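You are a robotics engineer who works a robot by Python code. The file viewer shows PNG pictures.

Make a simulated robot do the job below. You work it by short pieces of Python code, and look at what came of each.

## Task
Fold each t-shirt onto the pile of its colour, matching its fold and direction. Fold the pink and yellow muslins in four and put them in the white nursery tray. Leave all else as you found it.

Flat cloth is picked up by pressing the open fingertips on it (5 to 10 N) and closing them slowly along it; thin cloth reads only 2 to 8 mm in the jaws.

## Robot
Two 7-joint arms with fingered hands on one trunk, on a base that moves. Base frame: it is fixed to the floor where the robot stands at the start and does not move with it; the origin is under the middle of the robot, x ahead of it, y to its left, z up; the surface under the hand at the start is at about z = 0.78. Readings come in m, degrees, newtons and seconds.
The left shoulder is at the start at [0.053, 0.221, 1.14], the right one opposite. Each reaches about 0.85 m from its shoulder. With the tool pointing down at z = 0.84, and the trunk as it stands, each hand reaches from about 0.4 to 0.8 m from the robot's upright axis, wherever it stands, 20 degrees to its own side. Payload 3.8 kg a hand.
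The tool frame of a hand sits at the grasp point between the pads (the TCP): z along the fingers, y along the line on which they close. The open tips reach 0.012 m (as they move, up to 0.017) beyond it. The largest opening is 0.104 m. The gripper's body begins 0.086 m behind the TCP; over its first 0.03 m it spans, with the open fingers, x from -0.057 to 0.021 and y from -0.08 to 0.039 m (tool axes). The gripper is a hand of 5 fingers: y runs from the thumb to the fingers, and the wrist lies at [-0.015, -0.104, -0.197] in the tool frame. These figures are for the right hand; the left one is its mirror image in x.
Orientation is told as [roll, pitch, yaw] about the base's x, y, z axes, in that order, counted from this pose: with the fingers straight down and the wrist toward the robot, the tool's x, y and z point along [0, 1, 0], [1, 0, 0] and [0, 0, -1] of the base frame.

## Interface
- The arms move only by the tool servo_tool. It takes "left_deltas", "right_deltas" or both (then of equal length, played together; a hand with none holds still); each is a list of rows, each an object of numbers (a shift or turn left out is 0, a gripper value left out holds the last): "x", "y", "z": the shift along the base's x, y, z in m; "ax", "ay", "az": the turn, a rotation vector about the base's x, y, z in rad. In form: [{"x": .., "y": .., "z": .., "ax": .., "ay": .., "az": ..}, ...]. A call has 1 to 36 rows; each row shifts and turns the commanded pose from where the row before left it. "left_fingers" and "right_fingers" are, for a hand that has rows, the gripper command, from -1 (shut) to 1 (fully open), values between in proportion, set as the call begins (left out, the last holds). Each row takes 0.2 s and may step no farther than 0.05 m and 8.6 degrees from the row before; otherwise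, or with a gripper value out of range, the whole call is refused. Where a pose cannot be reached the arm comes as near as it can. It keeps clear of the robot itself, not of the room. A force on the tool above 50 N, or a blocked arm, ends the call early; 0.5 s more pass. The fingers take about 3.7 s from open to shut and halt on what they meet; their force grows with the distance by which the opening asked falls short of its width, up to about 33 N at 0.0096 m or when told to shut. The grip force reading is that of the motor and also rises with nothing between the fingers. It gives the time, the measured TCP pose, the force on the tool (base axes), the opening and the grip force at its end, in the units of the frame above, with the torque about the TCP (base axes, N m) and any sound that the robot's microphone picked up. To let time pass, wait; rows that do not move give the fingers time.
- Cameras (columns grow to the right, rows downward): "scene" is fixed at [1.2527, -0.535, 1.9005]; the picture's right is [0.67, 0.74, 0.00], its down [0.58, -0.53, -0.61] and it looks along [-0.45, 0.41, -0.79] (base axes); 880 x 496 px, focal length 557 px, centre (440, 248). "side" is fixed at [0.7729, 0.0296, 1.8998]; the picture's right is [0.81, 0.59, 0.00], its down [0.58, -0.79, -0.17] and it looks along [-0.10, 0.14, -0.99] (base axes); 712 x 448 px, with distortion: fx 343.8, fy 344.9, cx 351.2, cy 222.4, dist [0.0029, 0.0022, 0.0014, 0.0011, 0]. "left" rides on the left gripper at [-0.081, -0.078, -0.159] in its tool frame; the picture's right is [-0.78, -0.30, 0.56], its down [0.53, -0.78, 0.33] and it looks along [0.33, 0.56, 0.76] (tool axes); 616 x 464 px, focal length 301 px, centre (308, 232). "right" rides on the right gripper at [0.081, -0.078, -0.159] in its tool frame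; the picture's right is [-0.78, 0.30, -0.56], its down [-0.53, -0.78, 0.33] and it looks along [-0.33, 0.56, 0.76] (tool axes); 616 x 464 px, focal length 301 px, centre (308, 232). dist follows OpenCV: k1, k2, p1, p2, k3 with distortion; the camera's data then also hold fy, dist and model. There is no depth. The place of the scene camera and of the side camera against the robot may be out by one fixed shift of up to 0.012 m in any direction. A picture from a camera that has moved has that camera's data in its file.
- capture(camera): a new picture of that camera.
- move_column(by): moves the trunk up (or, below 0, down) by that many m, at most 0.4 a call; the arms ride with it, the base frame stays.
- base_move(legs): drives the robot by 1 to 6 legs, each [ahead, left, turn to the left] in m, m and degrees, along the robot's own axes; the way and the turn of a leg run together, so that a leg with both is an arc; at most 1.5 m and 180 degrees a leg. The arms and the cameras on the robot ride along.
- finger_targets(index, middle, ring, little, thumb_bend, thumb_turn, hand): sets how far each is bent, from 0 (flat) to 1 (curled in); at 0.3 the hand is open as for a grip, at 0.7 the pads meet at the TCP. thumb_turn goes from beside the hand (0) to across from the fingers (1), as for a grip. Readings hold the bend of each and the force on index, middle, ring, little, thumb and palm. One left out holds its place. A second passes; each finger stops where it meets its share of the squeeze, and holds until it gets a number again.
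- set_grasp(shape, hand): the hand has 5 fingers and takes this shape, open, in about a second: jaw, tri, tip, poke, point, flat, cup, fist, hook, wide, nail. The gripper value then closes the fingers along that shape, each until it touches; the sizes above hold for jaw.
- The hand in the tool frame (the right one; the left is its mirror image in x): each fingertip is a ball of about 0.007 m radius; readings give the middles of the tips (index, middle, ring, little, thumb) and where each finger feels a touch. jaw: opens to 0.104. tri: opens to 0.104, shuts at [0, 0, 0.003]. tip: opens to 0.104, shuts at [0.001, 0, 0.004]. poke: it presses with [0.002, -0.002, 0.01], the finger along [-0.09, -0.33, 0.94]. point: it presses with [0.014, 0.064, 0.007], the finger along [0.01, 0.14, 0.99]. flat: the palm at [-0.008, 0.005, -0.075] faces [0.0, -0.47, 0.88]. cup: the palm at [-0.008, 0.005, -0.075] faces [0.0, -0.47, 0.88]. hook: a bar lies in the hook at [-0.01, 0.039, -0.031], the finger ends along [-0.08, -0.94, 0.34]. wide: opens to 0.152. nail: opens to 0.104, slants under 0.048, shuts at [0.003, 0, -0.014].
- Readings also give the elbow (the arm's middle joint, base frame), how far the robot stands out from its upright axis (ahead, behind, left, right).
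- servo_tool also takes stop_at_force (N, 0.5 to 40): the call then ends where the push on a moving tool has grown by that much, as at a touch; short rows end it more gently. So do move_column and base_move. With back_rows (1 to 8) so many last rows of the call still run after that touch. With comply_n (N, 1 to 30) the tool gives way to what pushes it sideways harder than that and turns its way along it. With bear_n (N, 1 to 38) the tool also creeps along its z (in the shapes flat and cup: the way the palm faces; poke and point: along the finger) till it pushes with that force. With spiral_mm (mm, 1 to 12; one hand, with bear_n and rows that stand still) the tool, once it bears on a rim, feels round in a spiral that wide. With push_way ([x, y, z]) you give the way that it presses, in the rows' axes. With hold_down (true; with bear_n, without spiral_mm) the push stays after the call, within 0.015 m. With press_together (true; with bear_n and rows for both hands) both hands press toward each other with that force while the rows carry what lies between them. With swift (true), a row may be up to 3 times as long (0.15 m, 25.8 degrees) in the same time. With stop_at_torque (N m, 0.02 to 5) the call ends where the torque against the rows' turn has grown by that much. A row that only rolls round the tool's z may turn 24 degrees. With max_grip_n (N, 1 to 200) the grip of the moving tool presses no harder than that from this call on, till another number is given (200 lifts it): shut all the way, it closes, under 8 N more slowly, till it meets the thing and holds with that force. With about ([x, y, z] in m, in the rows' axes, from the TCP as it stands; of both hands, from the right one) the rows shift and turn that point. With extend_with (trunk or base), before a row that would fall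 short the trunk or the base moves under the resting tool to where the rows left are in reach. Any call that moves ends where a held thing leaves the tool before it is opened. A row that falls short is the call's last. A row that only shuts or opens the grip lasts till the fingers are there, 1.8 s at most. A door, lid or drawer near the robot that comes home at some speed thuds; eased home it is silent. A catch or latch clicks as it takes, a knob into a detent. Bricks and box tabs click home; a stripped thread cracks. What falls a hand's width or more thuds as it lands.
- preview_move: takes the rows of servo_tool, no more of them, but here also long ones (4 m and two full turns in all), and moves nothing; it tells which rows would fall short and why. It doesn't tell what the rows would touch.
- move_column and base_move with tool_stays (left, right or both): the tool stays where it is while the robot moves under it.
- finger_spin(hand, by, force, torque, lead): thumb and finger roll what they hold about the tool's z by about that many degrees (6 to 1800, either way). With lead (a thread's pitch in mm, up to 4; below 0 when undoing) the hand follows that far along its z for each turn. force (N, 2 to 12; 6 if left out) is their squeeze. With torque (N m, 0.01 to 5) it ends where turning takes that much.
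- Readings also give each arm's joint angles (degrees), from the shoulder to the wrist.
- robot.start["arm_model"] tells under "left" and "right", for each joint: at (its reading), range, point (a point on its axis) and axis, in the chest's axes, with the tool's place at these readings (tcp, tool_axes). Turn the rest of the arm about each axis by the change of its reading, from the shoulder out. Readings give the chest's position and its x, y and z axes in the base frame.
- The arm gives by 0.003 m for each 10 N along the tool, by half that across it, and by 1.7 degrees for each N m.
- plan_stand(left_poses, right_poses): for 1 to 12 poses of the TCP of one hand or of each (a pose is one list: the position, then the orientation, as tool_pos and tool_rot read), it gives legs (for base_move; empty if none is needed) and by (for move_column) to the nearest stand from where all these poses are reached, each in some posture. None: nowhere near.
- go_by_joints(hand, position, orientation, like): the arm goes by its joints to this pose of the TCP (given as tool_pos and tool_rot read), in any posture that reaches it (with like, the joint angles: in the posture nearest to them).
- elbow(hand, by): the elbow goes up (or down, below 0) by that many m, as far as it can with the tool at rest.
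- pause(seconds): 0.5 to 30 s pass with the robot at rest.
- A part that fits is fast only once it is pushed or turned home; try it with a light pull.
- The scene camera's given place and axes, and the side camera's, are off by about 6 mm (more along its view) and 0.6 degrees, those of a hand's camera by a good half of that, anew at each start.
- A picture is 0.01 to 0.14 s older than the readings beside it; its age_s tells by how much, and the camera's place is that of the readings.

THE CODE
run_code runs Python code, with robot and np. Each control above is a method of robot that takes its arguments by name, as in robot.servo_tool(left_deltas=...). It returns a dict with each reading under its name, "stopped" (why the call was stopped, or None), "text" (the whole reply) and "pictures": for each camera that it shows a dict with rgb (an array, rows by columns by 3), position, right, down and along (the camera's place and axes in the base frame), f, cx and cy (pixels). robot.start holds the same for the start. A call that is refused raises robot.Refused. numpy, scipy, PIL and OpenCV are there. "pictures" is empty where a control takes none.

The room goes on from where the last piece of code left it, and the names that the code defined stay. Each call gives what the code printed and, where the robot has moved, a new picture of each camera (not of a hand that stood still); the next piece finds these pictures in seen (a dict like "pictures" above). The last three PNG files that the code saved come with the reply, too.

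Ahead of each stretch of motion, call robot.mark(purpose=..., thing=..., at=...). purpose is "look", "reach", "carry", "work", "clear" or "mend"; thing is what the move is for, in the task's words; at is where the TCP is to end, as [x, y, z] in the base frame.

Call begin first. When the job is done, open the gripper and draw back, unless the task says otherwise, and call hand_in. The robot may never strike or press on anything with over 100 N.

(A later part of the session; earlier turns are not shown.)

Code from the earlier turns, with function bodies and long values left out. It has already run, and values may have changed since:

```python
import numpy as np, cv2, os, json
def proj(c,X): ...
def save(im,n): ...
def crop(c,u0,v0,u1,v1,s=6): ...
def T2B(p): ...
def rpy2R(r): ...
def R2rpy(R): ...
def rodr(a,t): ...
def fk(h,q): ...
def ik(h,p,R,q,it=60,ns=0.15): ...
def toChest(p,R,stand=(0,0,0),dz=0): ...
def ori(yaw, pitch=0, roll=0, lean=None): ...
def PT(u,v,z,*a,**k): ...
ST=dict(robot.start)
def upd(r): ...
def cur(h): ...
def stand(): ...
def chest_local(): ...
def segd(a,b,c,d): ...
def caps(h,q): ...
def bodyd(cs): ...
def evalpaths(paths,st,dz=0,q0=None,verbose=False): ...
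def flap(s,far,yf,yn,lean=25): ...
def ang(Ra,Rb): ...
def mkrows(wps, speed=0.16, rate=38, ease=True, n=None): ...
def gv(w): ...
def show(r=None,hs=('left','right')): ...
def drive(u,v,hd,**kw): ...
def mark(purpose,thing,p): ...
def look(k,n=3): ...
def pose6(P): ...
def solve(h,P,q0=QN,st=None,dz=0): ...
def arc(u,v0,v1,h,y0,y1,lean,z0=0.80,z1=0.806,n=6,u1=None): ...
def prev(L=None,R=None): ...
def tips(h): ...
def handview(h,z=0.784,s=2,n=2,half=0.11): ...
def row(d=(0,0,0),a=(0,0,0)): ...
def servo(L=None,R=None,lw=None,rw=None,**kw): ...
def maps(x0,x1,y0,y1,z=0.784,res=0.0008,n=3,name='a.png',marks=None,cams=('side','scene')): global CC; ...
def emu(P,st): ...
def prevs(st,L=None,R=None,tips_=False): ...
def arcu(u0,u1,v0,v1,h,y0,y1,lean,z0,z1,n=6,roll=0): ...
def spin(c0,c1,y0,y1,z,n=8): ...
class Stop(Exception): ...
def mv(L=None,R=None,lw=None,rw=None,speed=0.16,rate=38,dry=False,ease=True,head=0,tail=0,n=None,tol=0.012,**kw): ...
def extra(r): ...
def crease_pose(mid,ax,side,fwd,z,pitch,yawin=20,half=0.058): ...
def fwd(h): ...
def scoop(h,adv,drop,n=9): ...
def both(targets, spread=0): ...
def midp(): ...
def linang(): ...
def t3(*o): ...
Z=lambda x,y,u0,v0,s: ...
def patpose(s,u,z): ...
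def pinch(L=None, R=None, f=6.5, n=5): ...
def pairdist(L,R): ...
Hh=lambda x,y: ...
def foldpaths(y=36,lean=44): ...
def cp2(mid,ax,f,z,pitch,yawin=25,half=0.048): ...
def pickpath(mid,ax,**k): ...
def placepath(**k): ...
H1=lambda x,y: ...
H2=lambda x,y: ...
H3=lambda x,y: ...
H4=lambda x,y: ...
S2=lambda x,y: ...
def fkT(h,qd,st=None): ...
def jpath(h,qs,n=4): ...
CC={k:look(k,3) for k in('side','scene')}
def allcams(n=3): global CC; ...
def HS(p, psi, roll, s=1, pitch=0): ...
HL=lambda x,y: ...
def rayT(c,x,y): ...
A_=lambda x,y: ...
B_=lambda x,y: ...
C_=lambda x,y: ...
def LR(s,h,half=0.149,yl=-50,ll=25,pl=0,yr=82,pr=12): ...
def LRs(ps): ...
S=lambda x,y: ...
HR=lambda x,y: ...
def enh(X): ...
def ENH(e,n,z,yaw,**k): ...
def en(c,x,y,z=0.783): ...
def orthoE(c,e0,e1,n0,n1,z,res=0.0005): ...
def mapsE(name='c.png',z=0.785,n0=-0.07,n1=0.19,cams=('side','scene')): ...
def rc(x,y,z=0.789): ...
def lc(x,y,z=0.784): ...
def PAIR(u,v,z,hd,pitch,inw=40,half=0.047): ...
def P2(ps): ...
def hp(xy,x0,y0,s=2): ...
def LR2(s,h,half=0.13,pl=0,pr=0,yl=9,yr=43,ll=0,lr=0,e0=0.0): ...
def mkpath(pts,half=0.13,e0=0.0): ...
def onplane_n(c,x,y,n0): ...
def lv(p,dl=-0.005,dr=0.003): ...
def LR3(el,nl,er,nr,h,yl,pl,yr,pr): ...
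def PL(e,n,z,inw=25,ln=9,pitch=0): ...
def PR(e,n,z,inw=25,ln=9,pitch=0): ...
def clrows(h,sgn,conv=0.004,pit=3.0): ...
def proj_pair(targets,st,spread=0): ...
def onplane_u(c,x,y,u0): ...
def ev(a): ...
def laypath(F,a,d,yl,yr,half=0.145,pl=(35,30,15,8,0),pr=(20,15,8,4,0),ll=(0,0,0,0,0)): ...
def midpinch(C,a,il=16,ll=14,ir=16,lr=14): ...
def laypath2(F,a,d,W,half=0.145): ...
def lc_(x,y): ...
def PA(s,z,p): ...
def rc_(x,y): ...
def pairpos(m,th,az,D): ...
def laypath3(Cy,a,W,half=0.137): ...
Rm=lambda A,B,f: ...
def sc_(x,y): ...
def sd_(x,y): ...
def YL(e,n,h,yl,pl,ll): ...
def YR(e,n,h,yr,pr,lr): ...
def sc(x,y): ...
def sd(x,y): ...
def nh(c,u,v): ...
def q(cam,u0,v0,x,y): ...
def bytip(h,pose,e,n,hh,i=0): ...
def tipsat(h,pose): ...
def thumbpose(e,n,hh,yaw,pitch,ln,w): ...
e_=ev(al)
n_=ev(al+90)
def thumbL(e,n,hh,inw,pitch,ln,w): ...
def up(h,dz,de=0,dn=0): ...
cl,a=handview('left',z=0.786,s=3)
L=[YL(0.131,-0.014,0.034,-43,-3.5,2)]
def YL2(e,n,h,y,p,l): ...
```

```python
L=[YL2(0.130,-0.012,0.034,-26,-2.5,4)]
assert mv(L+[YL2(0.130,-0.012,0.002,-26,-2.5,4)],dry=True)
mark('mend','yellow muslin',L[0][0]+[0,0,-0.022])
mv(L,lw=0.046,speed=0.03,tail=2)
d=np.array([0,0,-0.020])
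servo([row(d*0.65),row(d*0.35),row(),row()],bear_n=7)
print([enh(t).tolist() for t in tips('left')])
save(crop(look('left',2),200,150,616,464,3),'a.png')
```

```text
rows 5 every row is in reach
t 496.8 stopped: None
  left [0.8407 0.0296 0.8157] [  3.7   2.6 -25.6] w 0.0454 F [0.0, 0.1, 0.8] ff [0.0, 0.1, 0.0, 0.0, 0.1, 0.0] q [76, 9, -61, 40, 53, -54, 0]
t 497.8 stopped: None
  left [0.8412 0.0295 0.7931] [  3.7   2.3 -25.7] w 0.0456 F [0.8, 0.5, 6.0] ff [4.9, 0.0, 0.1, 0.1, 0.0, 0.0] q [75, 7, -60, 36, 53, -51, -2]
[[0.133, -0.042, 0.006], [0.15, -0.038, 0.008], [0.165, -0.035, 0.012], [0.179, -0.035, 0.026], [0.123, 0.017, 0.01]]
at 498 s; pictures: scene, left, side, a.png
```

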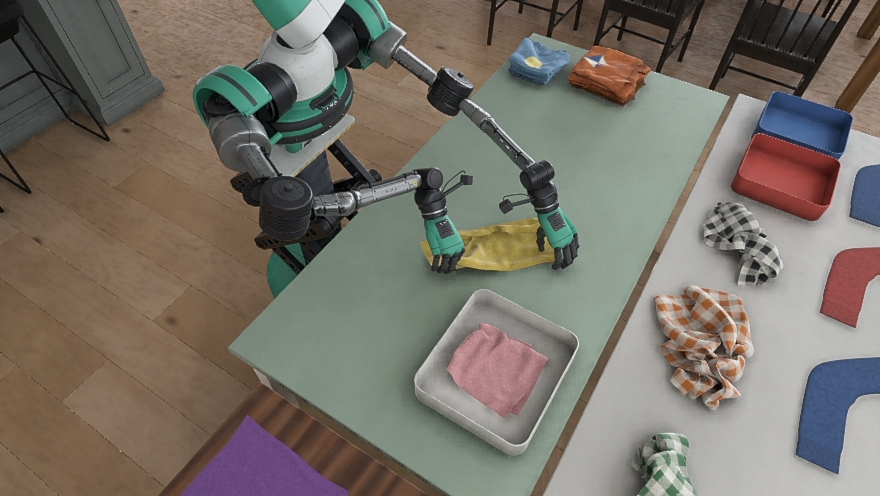

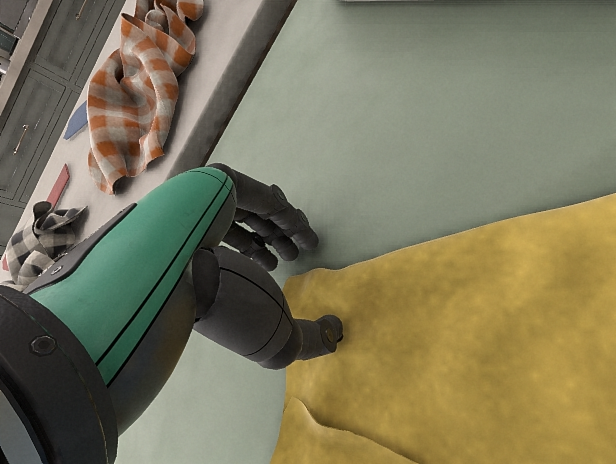

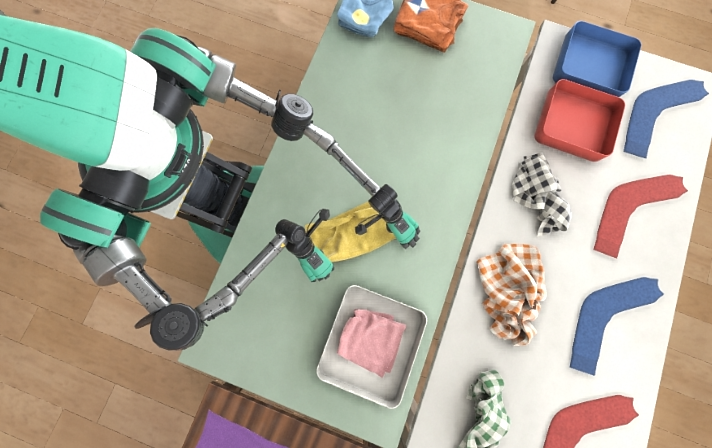

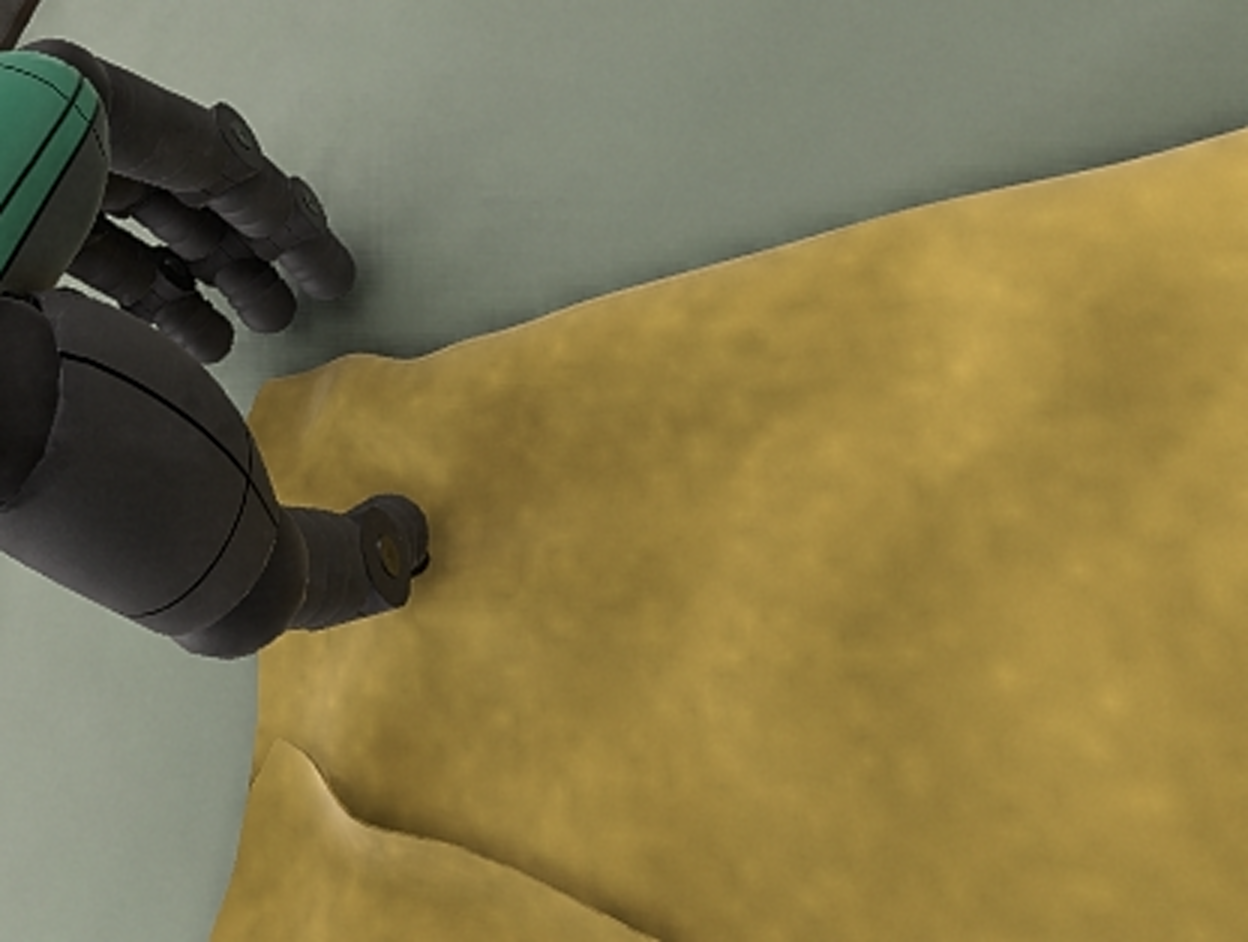

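```python
f=fwd('left');ax=np.cross(f,[0,0,1.]);ax/=np.linalg.norm(ax)
mark('mend','yellow muslin',cur('left')[0]+[0,0,0.036])
servo([row((0,0,0),ax*np.radians(0.7))]*3+[row()]*6,lw=0,bear_n=7)
print(ST['left_gripper_force'],ST['left_fingertips'])
mv([up('left',0.038,0.0,0.010)],speed=0.07)
print(ST['left_gripper_force'],ST['right_gripper_force'])
allcams()
save(np.hstack([crop(CC['left'],200,150,616,464,2),crop(CC['right'],0,150,416,464,2)]),'a.png')
save(crop(CC['scene'],400,170,600,300,7),'b.png')
for h in('left','right'): print(h,enh(cur(h)[0]))
```

```text
t 500.5 stopped: None
  left [0.841  0.029  0.7926] [  3.9   0.2 -25.8] w 0.0 F [0.4, 0.0, 8.2] ff [0.0, 0.1, 0.0, 0.0, 1.5, 0.0] q [73, 9, -61, 40, 51, -49, 1]
28.4 [[-0.0073, 0.0045, 0.0048], [0.0115, 0.0011, 0.0051], [0.0283, 0.0001, -0.0001], [0.0417, 0.002, -0.0125], [0.0005, -0.0095, 0.0049]]
t 502.2 stopped: None
  left [0.8335 0.0368 0.8259] [  3.9   0.4 -25.8] w 0.0 F [0.2, -0.1, 0.6] ff [0.0, 0.1, 0.0, 0.0, 0.0, 0.0] q [74, 14, -60, 51, 50, -55, 4]
18.4 33.3
left [ 0.131 -0.002  0.045]
right [-0.125  0.01   0.053]
at 503 s; pictures: scene, left, side, a.png, b.png
```

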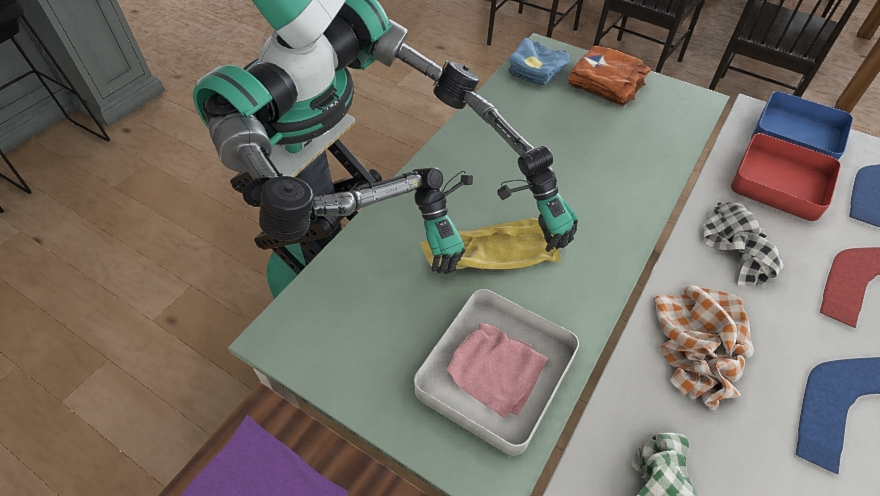

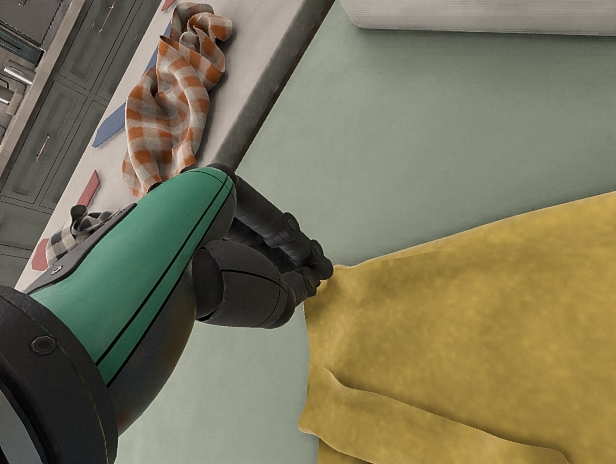

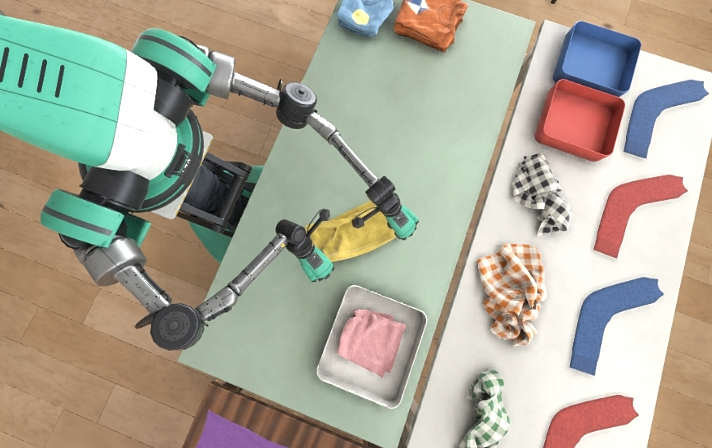

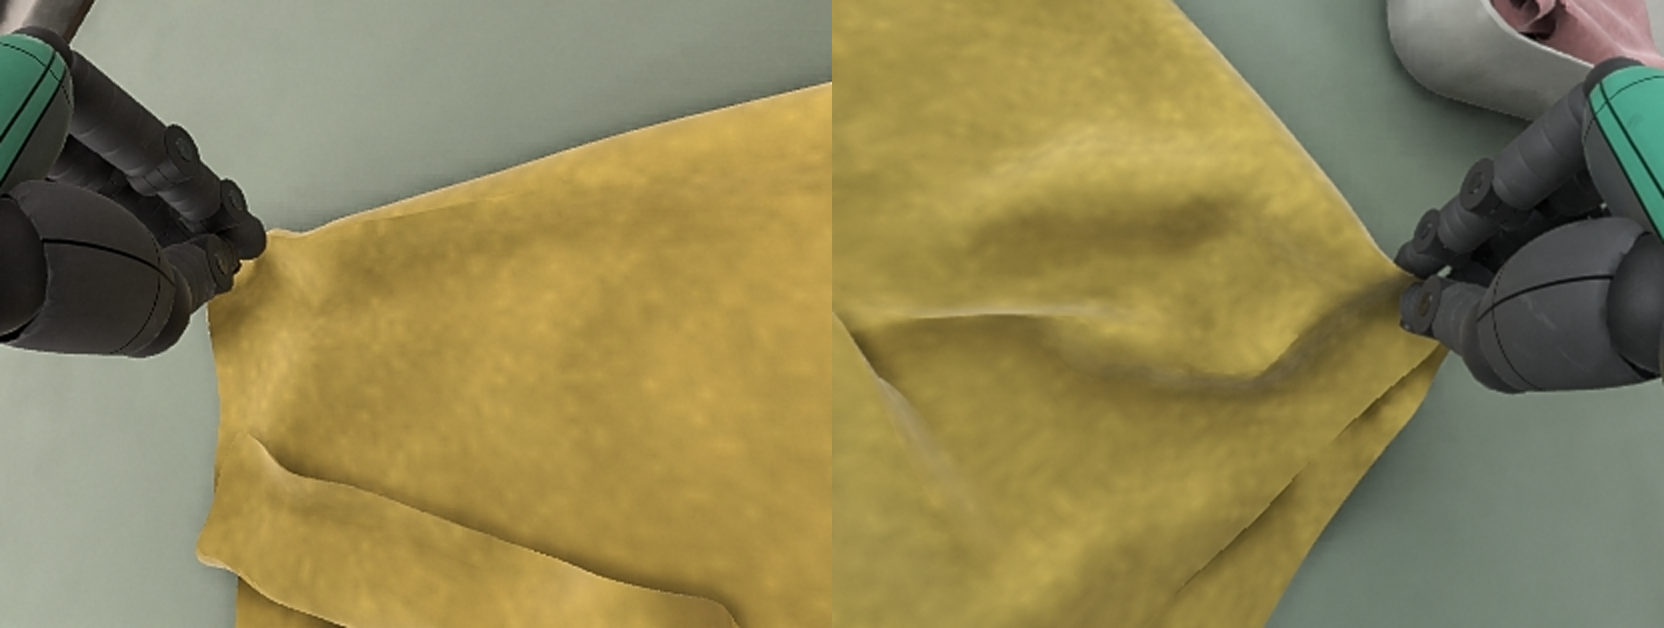

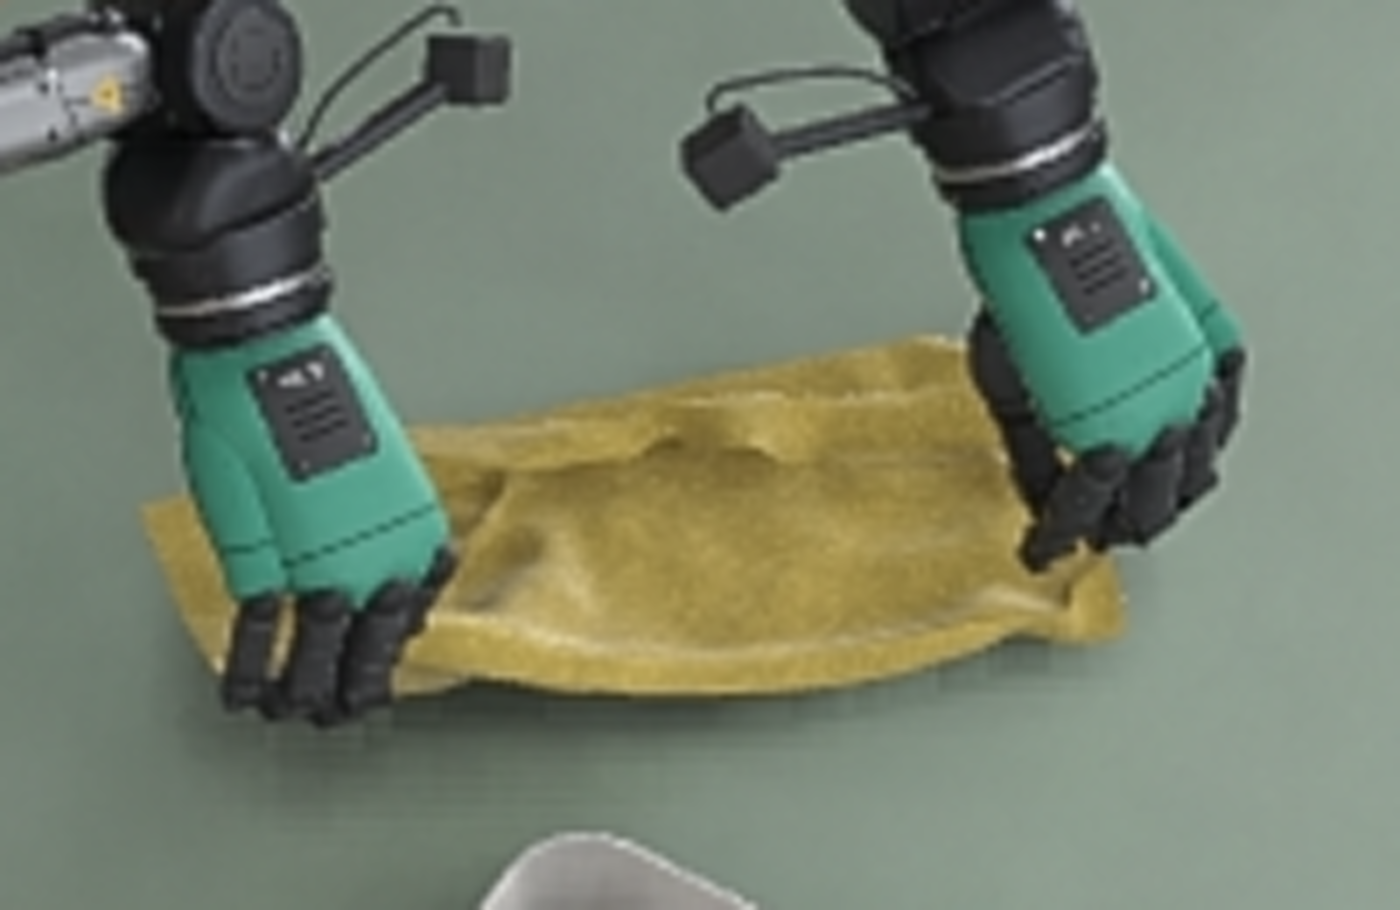

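```python
allcams(5)
save(np.hstack([crop(CC['left'],280,230,400,350,8),crop(CC['scene'],525,220,585,280,16)]),'a.png')
print(ST['left_gripper_force'],ST['left_fingertips'],ST['left_bend'])
print([enh(t).tolist() for t in tips('left')])
for t in tips('left')[[0,1,4]]: print(proj(CC['scene'],T2B(t)).round(1),proj(CC['left'],T2B(t)).round(1))
print([k for k in ST.keys()])
```

```text
18.4 [[-0.0079, 0.0072, 0.0052], [0.0113, -0.0009, 0.0032], [0.0284, 0.0028, 0.0002], [0.0421, 0.0051, -0.0133], [-0.0002, 0.0032, 0.0005]] [0.68, 0.72, 0.71, 0.71, 0.7, 1.0]
[[0.126, -0.011, 0.039], [0.142, 0.002, 0.042], [0.159, 0.002, 0.047], [0.172, 0.003, 0.061], [0.132, -0.005, 0.044]]
[549.1 248.2] [323.2 269. ]
[553.2 242.1] [301.9 293.4]
[550.7 244.6] [311.7 278.5]
['stopped', 'text', 'time_s', 'left_tool_pos', 'left_tool_rot', 'left_wrist_force', 'left_torque', 'left_grip_width', 'left_gripper_force', 'left_shape', 'left_bend', 'left_finger forces', 'left_fingertips', 'left_joint angles', 'left_elbow', 'right_tool_pos', 'right_tool_rot', 'right_wrist_force', 'right_torque', 'right_grip_width', 'right_gripper_force', 'right_shape', 'right_bend', 'right_finger forces', 'right_fingertips', 'right_joint angles', 'right_elbow', 'trunk travel left (down, up)', 'robot x, y, heading', 'stands out', 'chest position', 'chest axes', 'pictures', 'arm_model', "left joints allow a turn about the tool's z of", "right joints allow a turn about the tool's z of", 'left_mean force', 'right_mean force', 'right hand out of reach, approached as far as the arm can', 'stopped in row 7 (left hand)', 'left_touch', 'right_touch', 'stopped in row 10 (right hand)', 'stopped in row 4 (right hand)', 'left_still pressing with', 'right_still pressing with', 'stopped in row 3 (right hand)', 'left hand out of reach,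 approached as far as the arm can']
at 503 s; pictures: a.png
```

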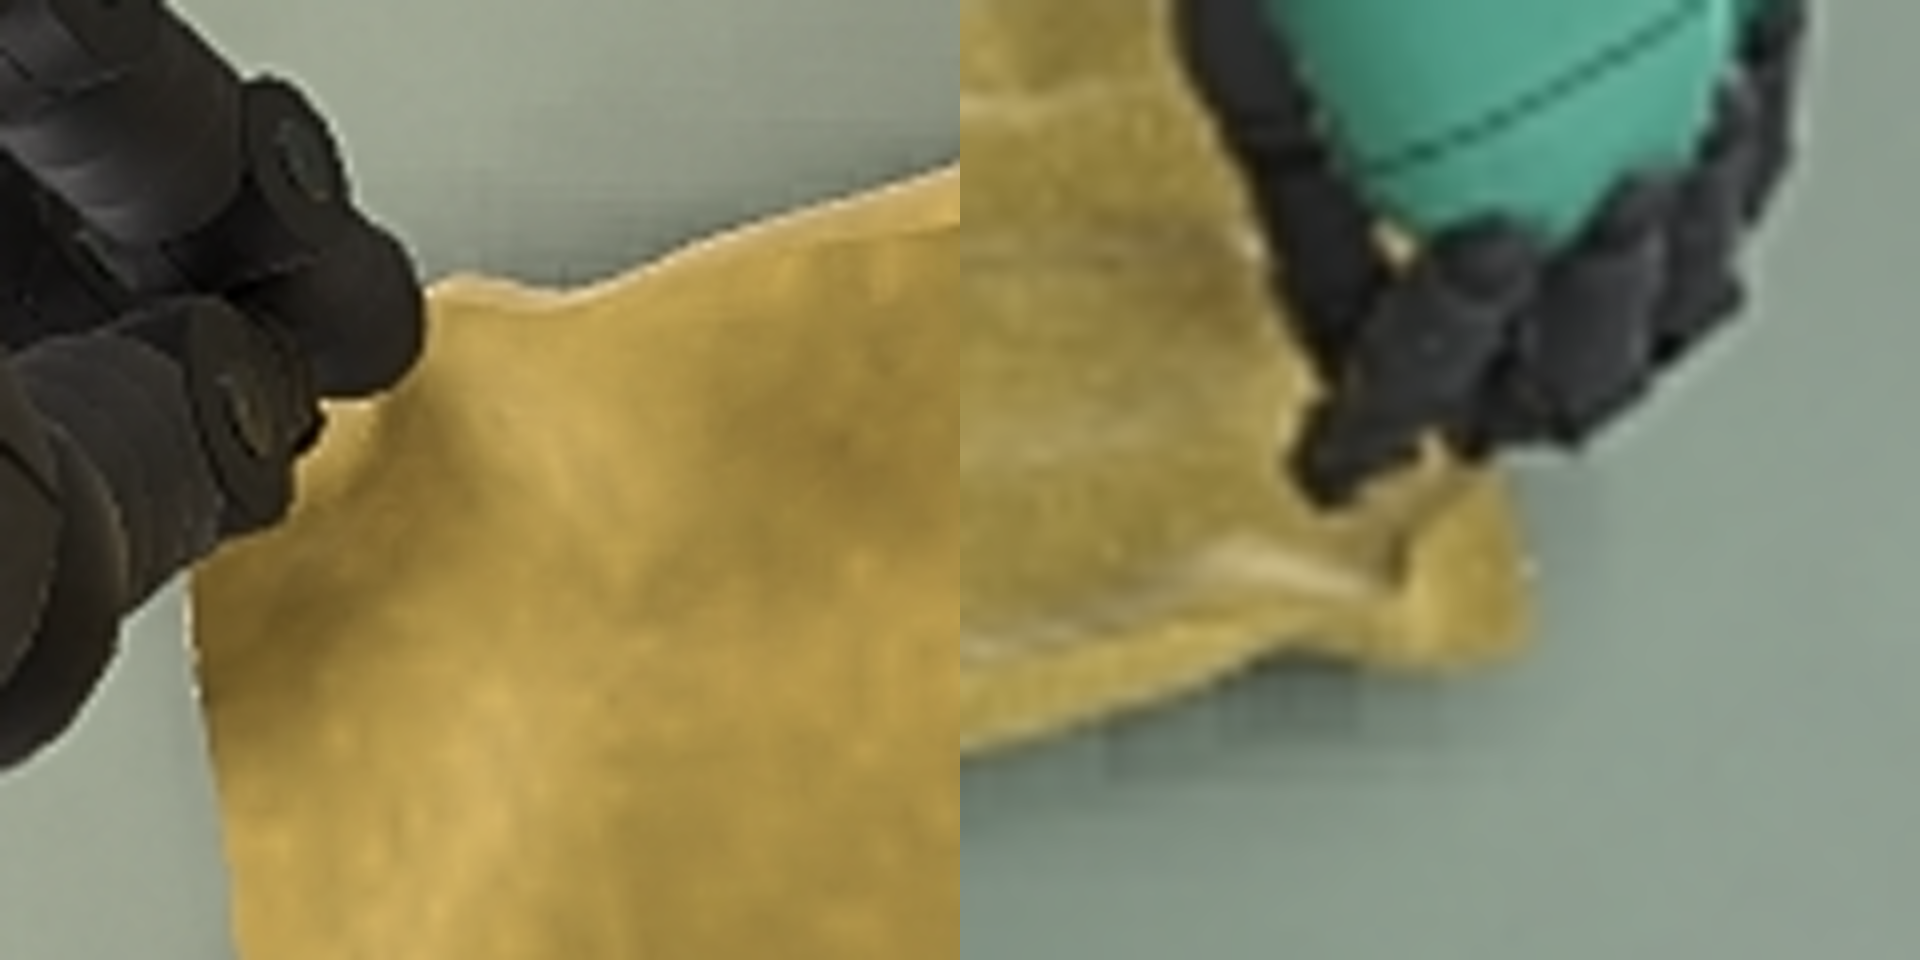

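```python
for uv in[(320,281),(334,271),(310,296),(304,301)]:
    X=t3((CC['scene'],554.4,247.5),(CC['left'],*uv));print('  ',enh(X))
X=t3((CC['scene'],546,260.5),(CC['left'],350,266.5));print('  notch',enh(X))
save(np.hstack([orthoE(c,0.0,0.2,-0.07,0.15,0.786,0.0004) for c in(CC['scene'],CC['side'],CC['left'])]),'c.png')
```

```text
[0.844 0.04  0.81 ] [[-1.2, 0.9], [-5.0, 1.4]]
   [ 0.14  -0.008  0.029]
[0.842 0.032 0.812] [[-3.1, 2.1], [-13.1, 2.9]]
   [ 0.133 -0.011  0.031]
[0.844 0.051 0.804] [[0.4, -0.3], [1.7, -0.5]]
   [ 0.149 -0.001  0.023]
[0.844 0.054 0.803] [[1.1, -1.0], [5.0, -1.8]]
   [0.152 0.001 0.022]
[0.841 0.018 0.785] [[0.9, -0.6], [3.6, -0.7]]
  notch [ 0.122 -0.02   0.004]
at 503 s; pictures: c.png
```

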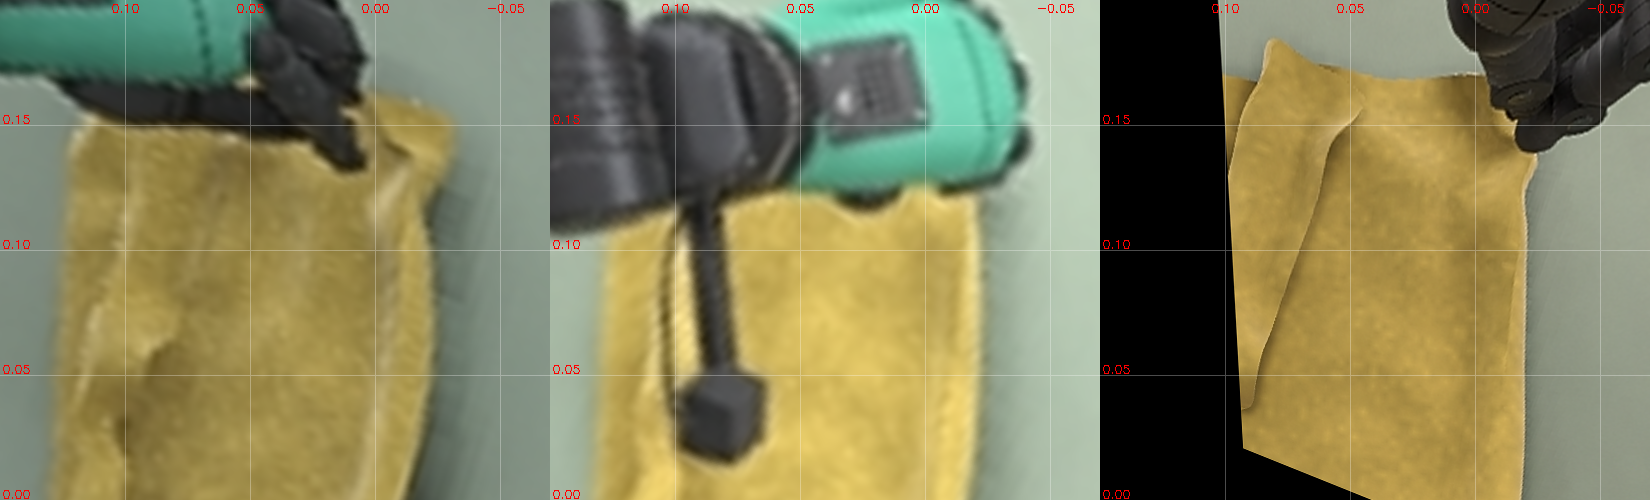

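```python
for inw,ln in[(22,12),(28,12),(35,12),(40,10)]:
    P=[PL(0.132,-0.006,0.822,inw,ln),PL(0.132,-0.006,0.783,inw,ln)]
    print(inw,ln,mv(P,dry=True))
    Rr=P[0][1];print([enh(P[0][0]+Rr@np.array(o)).tolist() for o in[(-0.006,0.030,0.004),(0.011,0.030,0.004),(0.028,0.031,0),(0,-0.031,0.003)]])
```

```text
rows 10 every row is in reach
22 12 True
[[0.158, -0.023, 0.041], [0.164, -0.008, 0.037], [0.171, 0.008, 0.038], [0.103, 0.005, 0.036]]
rows 9 every row is in reach
28 12 True
[[0.156, -0.026, 0.041], [0.164, -0.011, 0.038], [0.173, 0.004, 0.039], [0.105, 0.008, 0.035]]
rows 9 every row is in reach
35 12 True
[[0.153, -0.028, 0.042], [0.163, -0.015, 0.039], [0.173, -0.001, 0.04], [0.107, 0.011, 0.034]]
rows 8 every row is in reach
40 10 True
[[0.151, -0.03, 0.041], [0.162, -0.017, 0.039], [0.174, -0.005, 0.041], [0.108, 0.013, 0.035]]
at 503 s; pictures: scene, side
```

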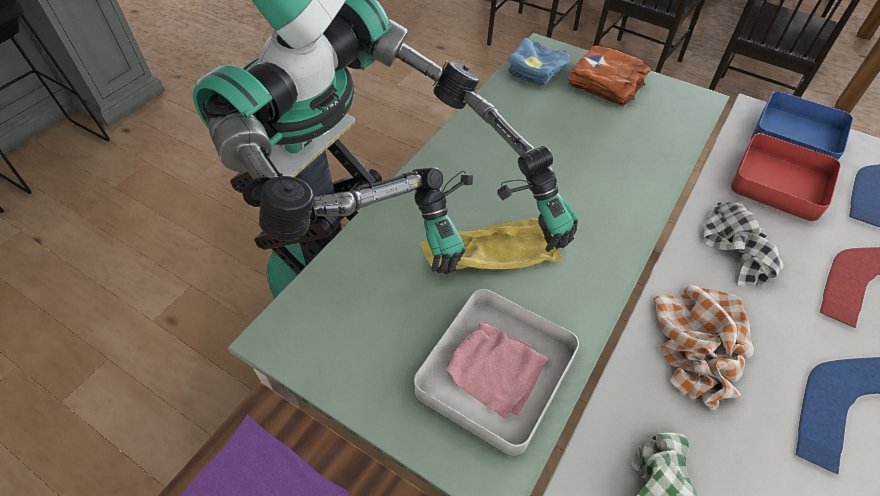

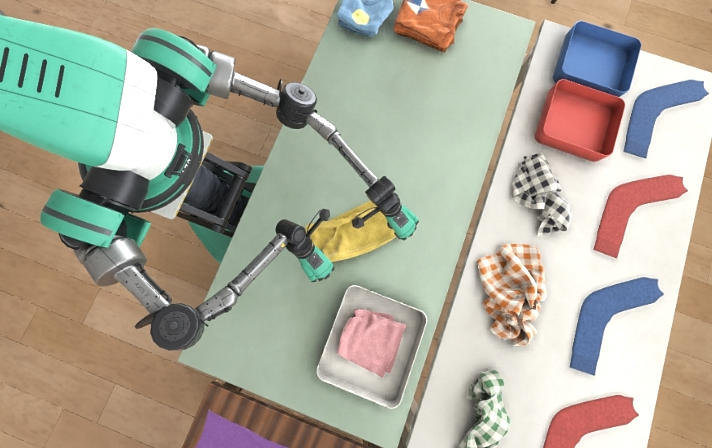

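```python
L=[PL(0.126,-0.006,0.826,22,9,-1.5)]
assert mv(L+[PL(0.126,-0.006,0.783,22,9,-1.5)],dry=True)
mark('mend','yellow muslin',L[0][0]+[0,0,-0.033])
mv(L,lw=0.052,speed=0.05,rate=32)
cl,a=handview('left',z=0.786,s=3)
save(a[500:1200,600:1500],'a.png')
save(orthoE(cl,0.0,0.2,-0.07,0.15,0.786,0.0004),'c.png')
print([enh(t).tolist() for t in tips('left')])
```

```text
rows 10 every row is in reach
t 505.0 stopped: None
  left [0.8322 0.03   0.8265] [-8.4 -1.9 27.9] w 0.0521 F [0.1, 0.1, 0.8] ff [0.0, 0.0, 0.0, 0.1, 0.1, 0.1] q [70, 9, -60, 56, 20, -71, 73]
[[0.153, -0.023, 0.044], [0.16, -0.008, 0.041], [0.165, 0.007, 0.042], [0.174, 0.022, 0.053], [0.093, 0.006, 0.042]]
at 505 s; pictures: scene, left, side, a.png, c.png
```

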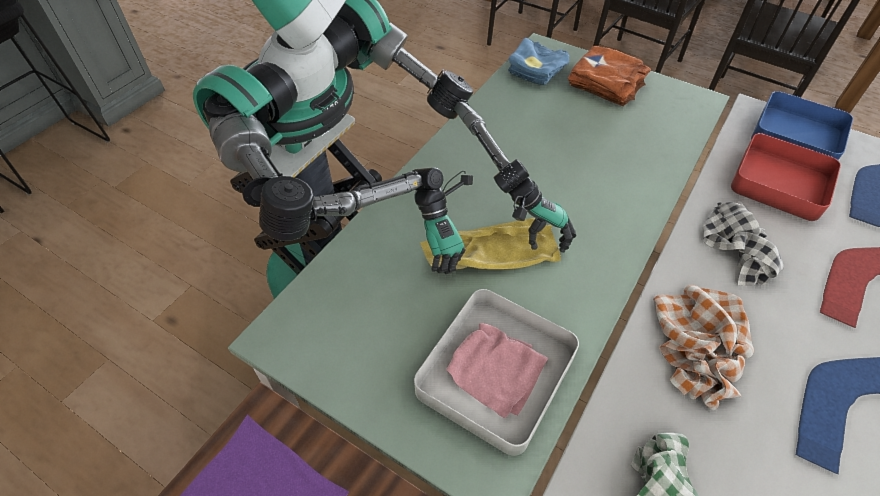

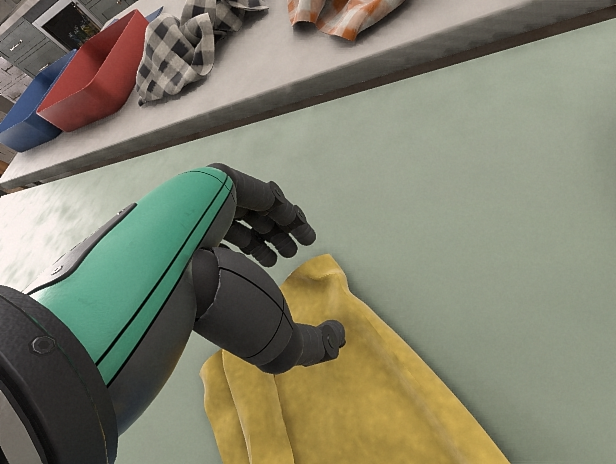

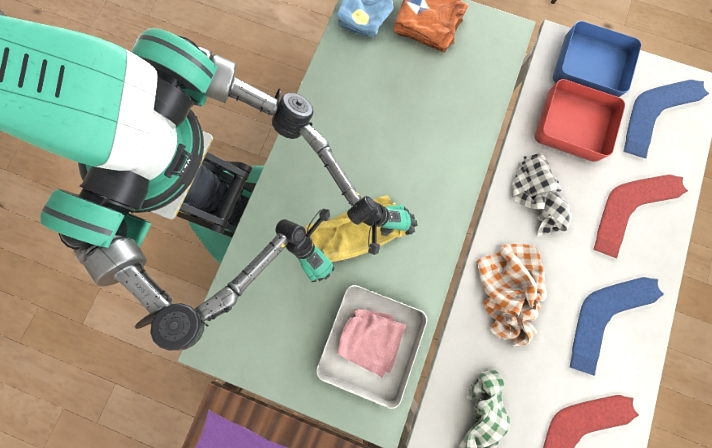

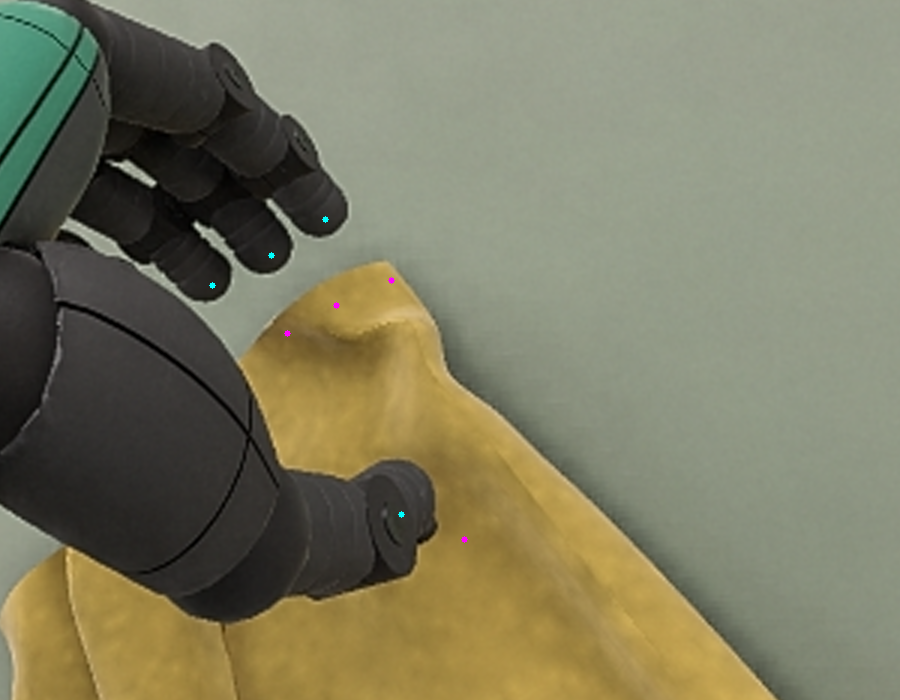

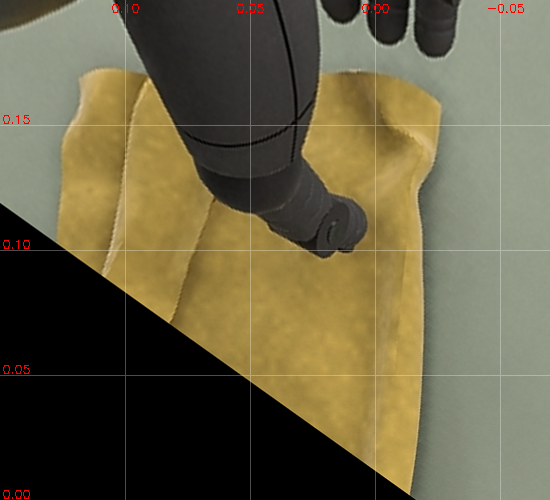

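```python
d=0.004*e_-0.004*n_+np.array([0,0,-0.031])
mark('mend','yellow muslin',cur('left')[0]+d)
servo([row(d*0.6),row(d*0.4),row(),row()],bear_n=7.5)
print([enh(t).tolist() for t in tips('left')])
f=fwd('left');ax=np.cross(f,[0,0,1.]);ax/=np.linalg.norm(ax)
servo([row((0,0,0),ax*np.radians(0.35))]*8+[row()]*2,lw=0,bear_n=7.5,max_grip_n=14)
print(ST['left_gripper_force'],ST['left_fingertips'])
mv([up('left',0.040,0.0,0.010)],speed=0.06)
print(ST['left_gripper_force'],ST['left_fingertips'],ST['right_gripper_force'])
allcams()
save(np.hstack([crop(CC['left'],200,150,616,464,2),crop(CC['right'],0,150,416,464,2)]),'a.png')
save(crop(CC['scene'],400,170,600,300,7),'b.png')
for h in('left','right'): print(h,enh(cur(h)[0]))
```

```text
t 506.2 stopped: None
  left [0.838  0.0311 0.796 ] [-8.4 -1.9 27.9] w 0.0521 F [0.1, 0.1, 0.8] ff [0.0, 0.0, 0.0, 0.0, 0.0, 0.0] q [69, 7, -60, 49, 18, -66, 73]
[[0.158, -0.027, 0.014], [0.165, -0.012, 0.01], [0.17, 0.003, 0.012], [0.178, 0.019, 0.022], [0.098, 0.003, 0.012]]
t 508.7 stopped: None
  left [0.8395 0.0297 0.7932] [-8.6 -4.7 27.6] w 0.0011 F [1.4, 0.6, 7.7] ff [0.1, 3.4, 0.1, 0.0, 0.0, 0.0] q [68, 7, -61, 50, 15, -65, 75]
2.2 [[-0.0061, 0.0049, 0.0046], [0.0106, 0.0012, 0.0049], [0.0274, 0.0004, 0.0006], [0.0431, 0.0015, -0.0114], [0.0001, -0.0181, 0.0026]]
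t 510.4 stopped: None
  left [0.8312 0.0373 0.8281] [-8.5 -4.5 27.6] w 0.0 F [-0.3, -0.4, 0.5] ff [0.0, 0.1, 0.0, 0.1, 0.0, 0.2] q [69, 11, -59, 60, 16, -71, 74]
6.2 [[-0.006, 0.0036, 0.0038], [0.0107, -0.0007, 0.0035], [0.0274, 0.0004, 0.0006], [0.0431, 0.0015, -0.0114], [-0.0009, -0.0121, 0.0033]] 33.3
left [ 0.13  -0.     0.047]
right [-0.125  0.011  0.053]
at 510 s; pictures: scene, left, side, a.png, b.png
```

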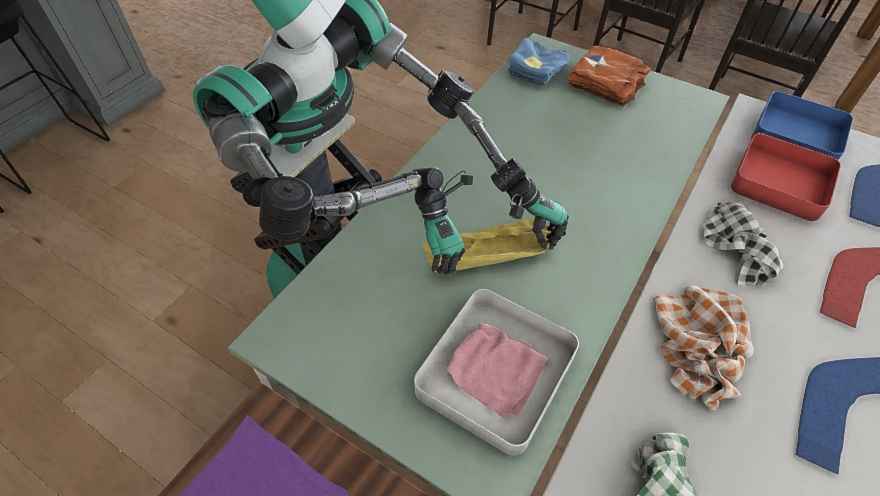

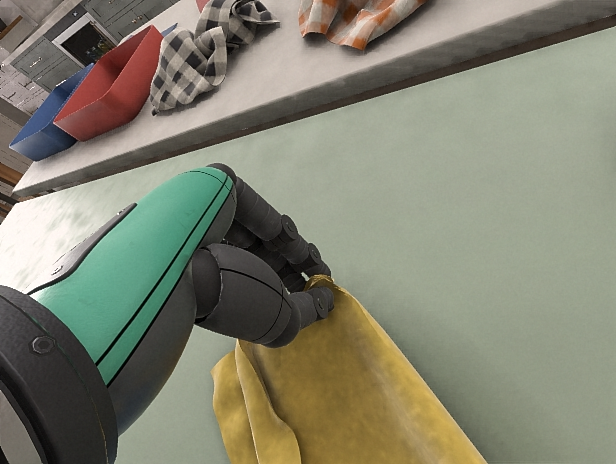

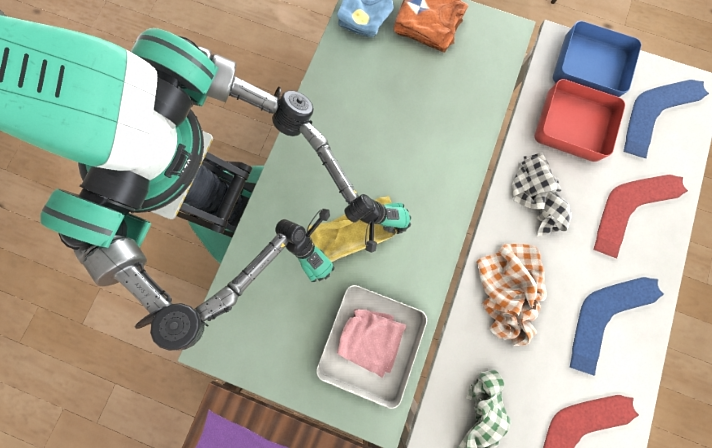

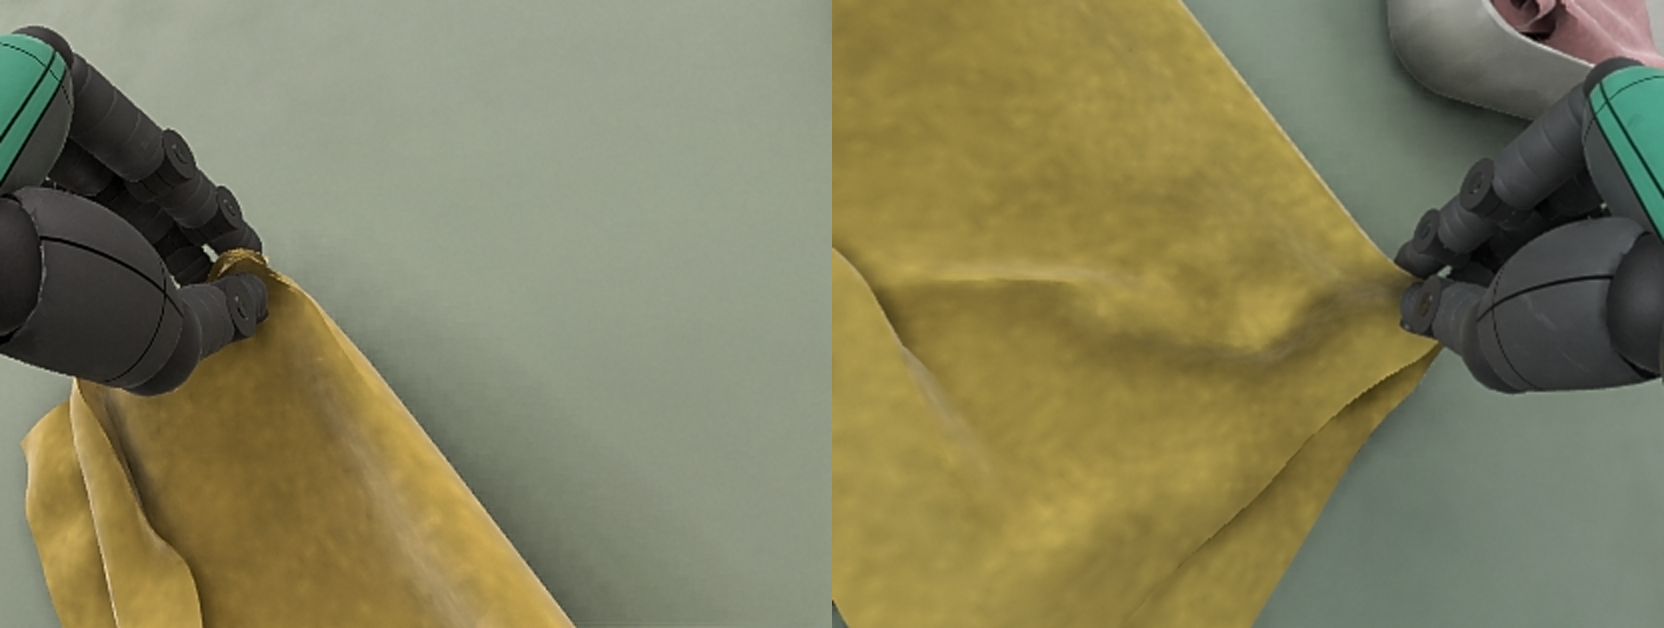

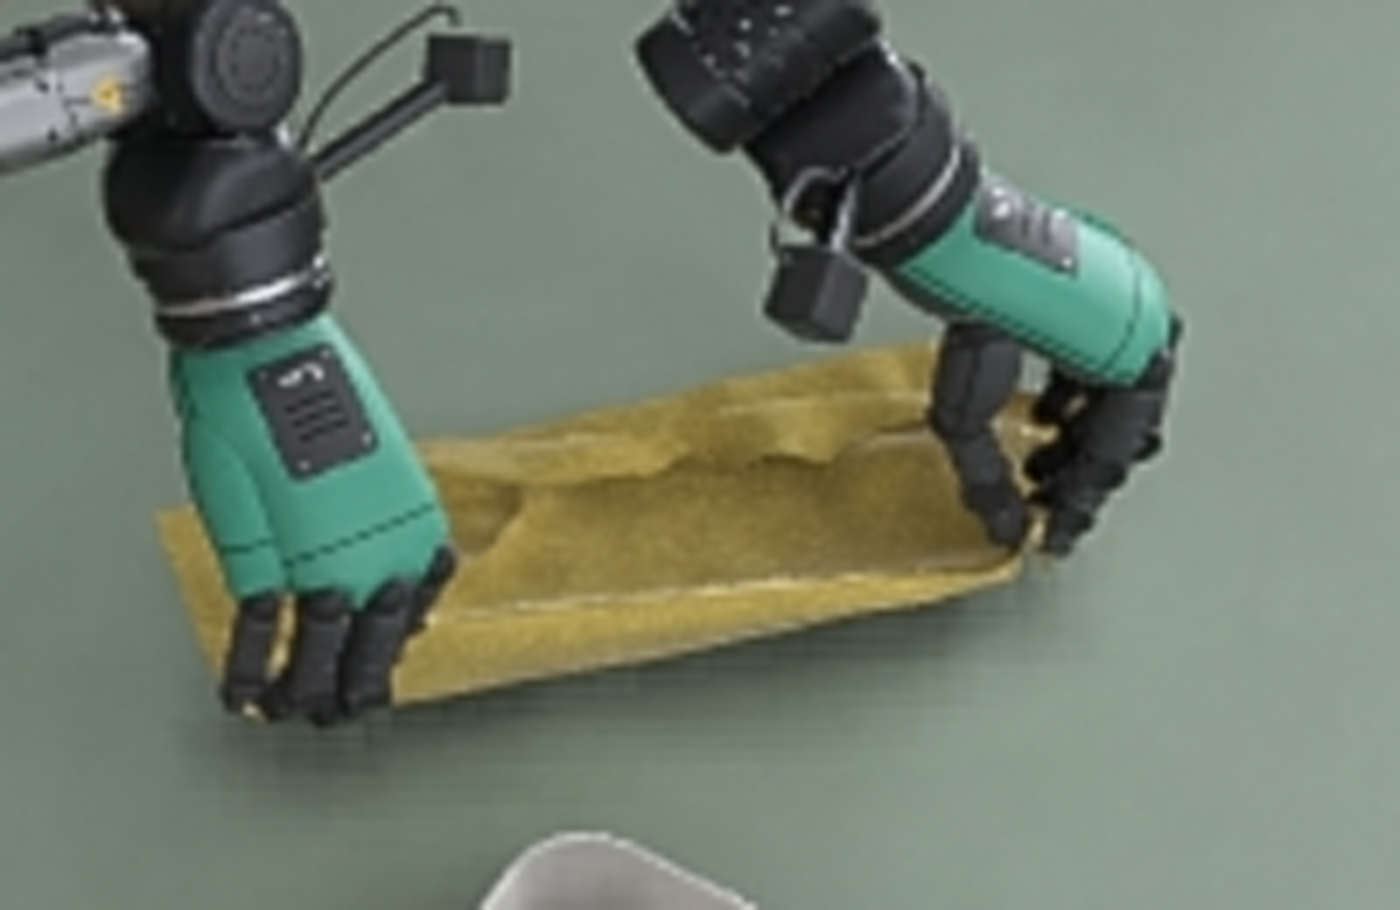

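```python
L=[up('left',0.07,-0.001,0.012),up('left',0.165,-0.001,0.016)];R=[up('right',0.07,0,0.008),up('right',0.165,0,0.008)]
mark('mend','yellow muslin',L[-1])
mv(L,R,speed=0.09)
print(ST['left_gripper_force'],ST['left_fingertips'],ST['right_gripper_force'])
allcams()
save(np.hstack([CC['left']['rgb'],CC['right']['rgb']]),'a.png')
save(crop(CC['scene'],400,150,620,300,7),'b.png')
for h in('left','right'): print(h,enh(cur(h)[0]))
```

```text
t 513.0 stopped: None
  left [0.8186 0.0462 0.9937] [-8.4 -4.6 27.6] w 0.0 F [-0.2, 0.2, 0.3] ff [0.0, 0.1, 0.0, 0.0, 0.0, 0.1] q [80, 14, -52, 71, 24, -90, 67]
  right [ 0.652  -0.1446  0.9993] [ -4.   -0.1 -26.6] w 0.0 F [0.0, 0.2, -0.2] ff [0.1, 0.0, 0.0, 0.0, 0.1, 0.0] q [111, 33, -95, 106, 64, -98, 95]
6.2 [[-0.006, 0.0036, 0.0038], [0.0107, -0.0007, 0.0035], [0.0274, 0.0004, 0.0006], [0.0431, 0.0015, -0.0114], [-0.0009, -0.0121, 0.0033]] 32.7
left [0.129 0.015 0.213]
right [-0.125  0.018  0.218]
at 514 s; pictures: scene, right, left, side, a.png, b.png
```

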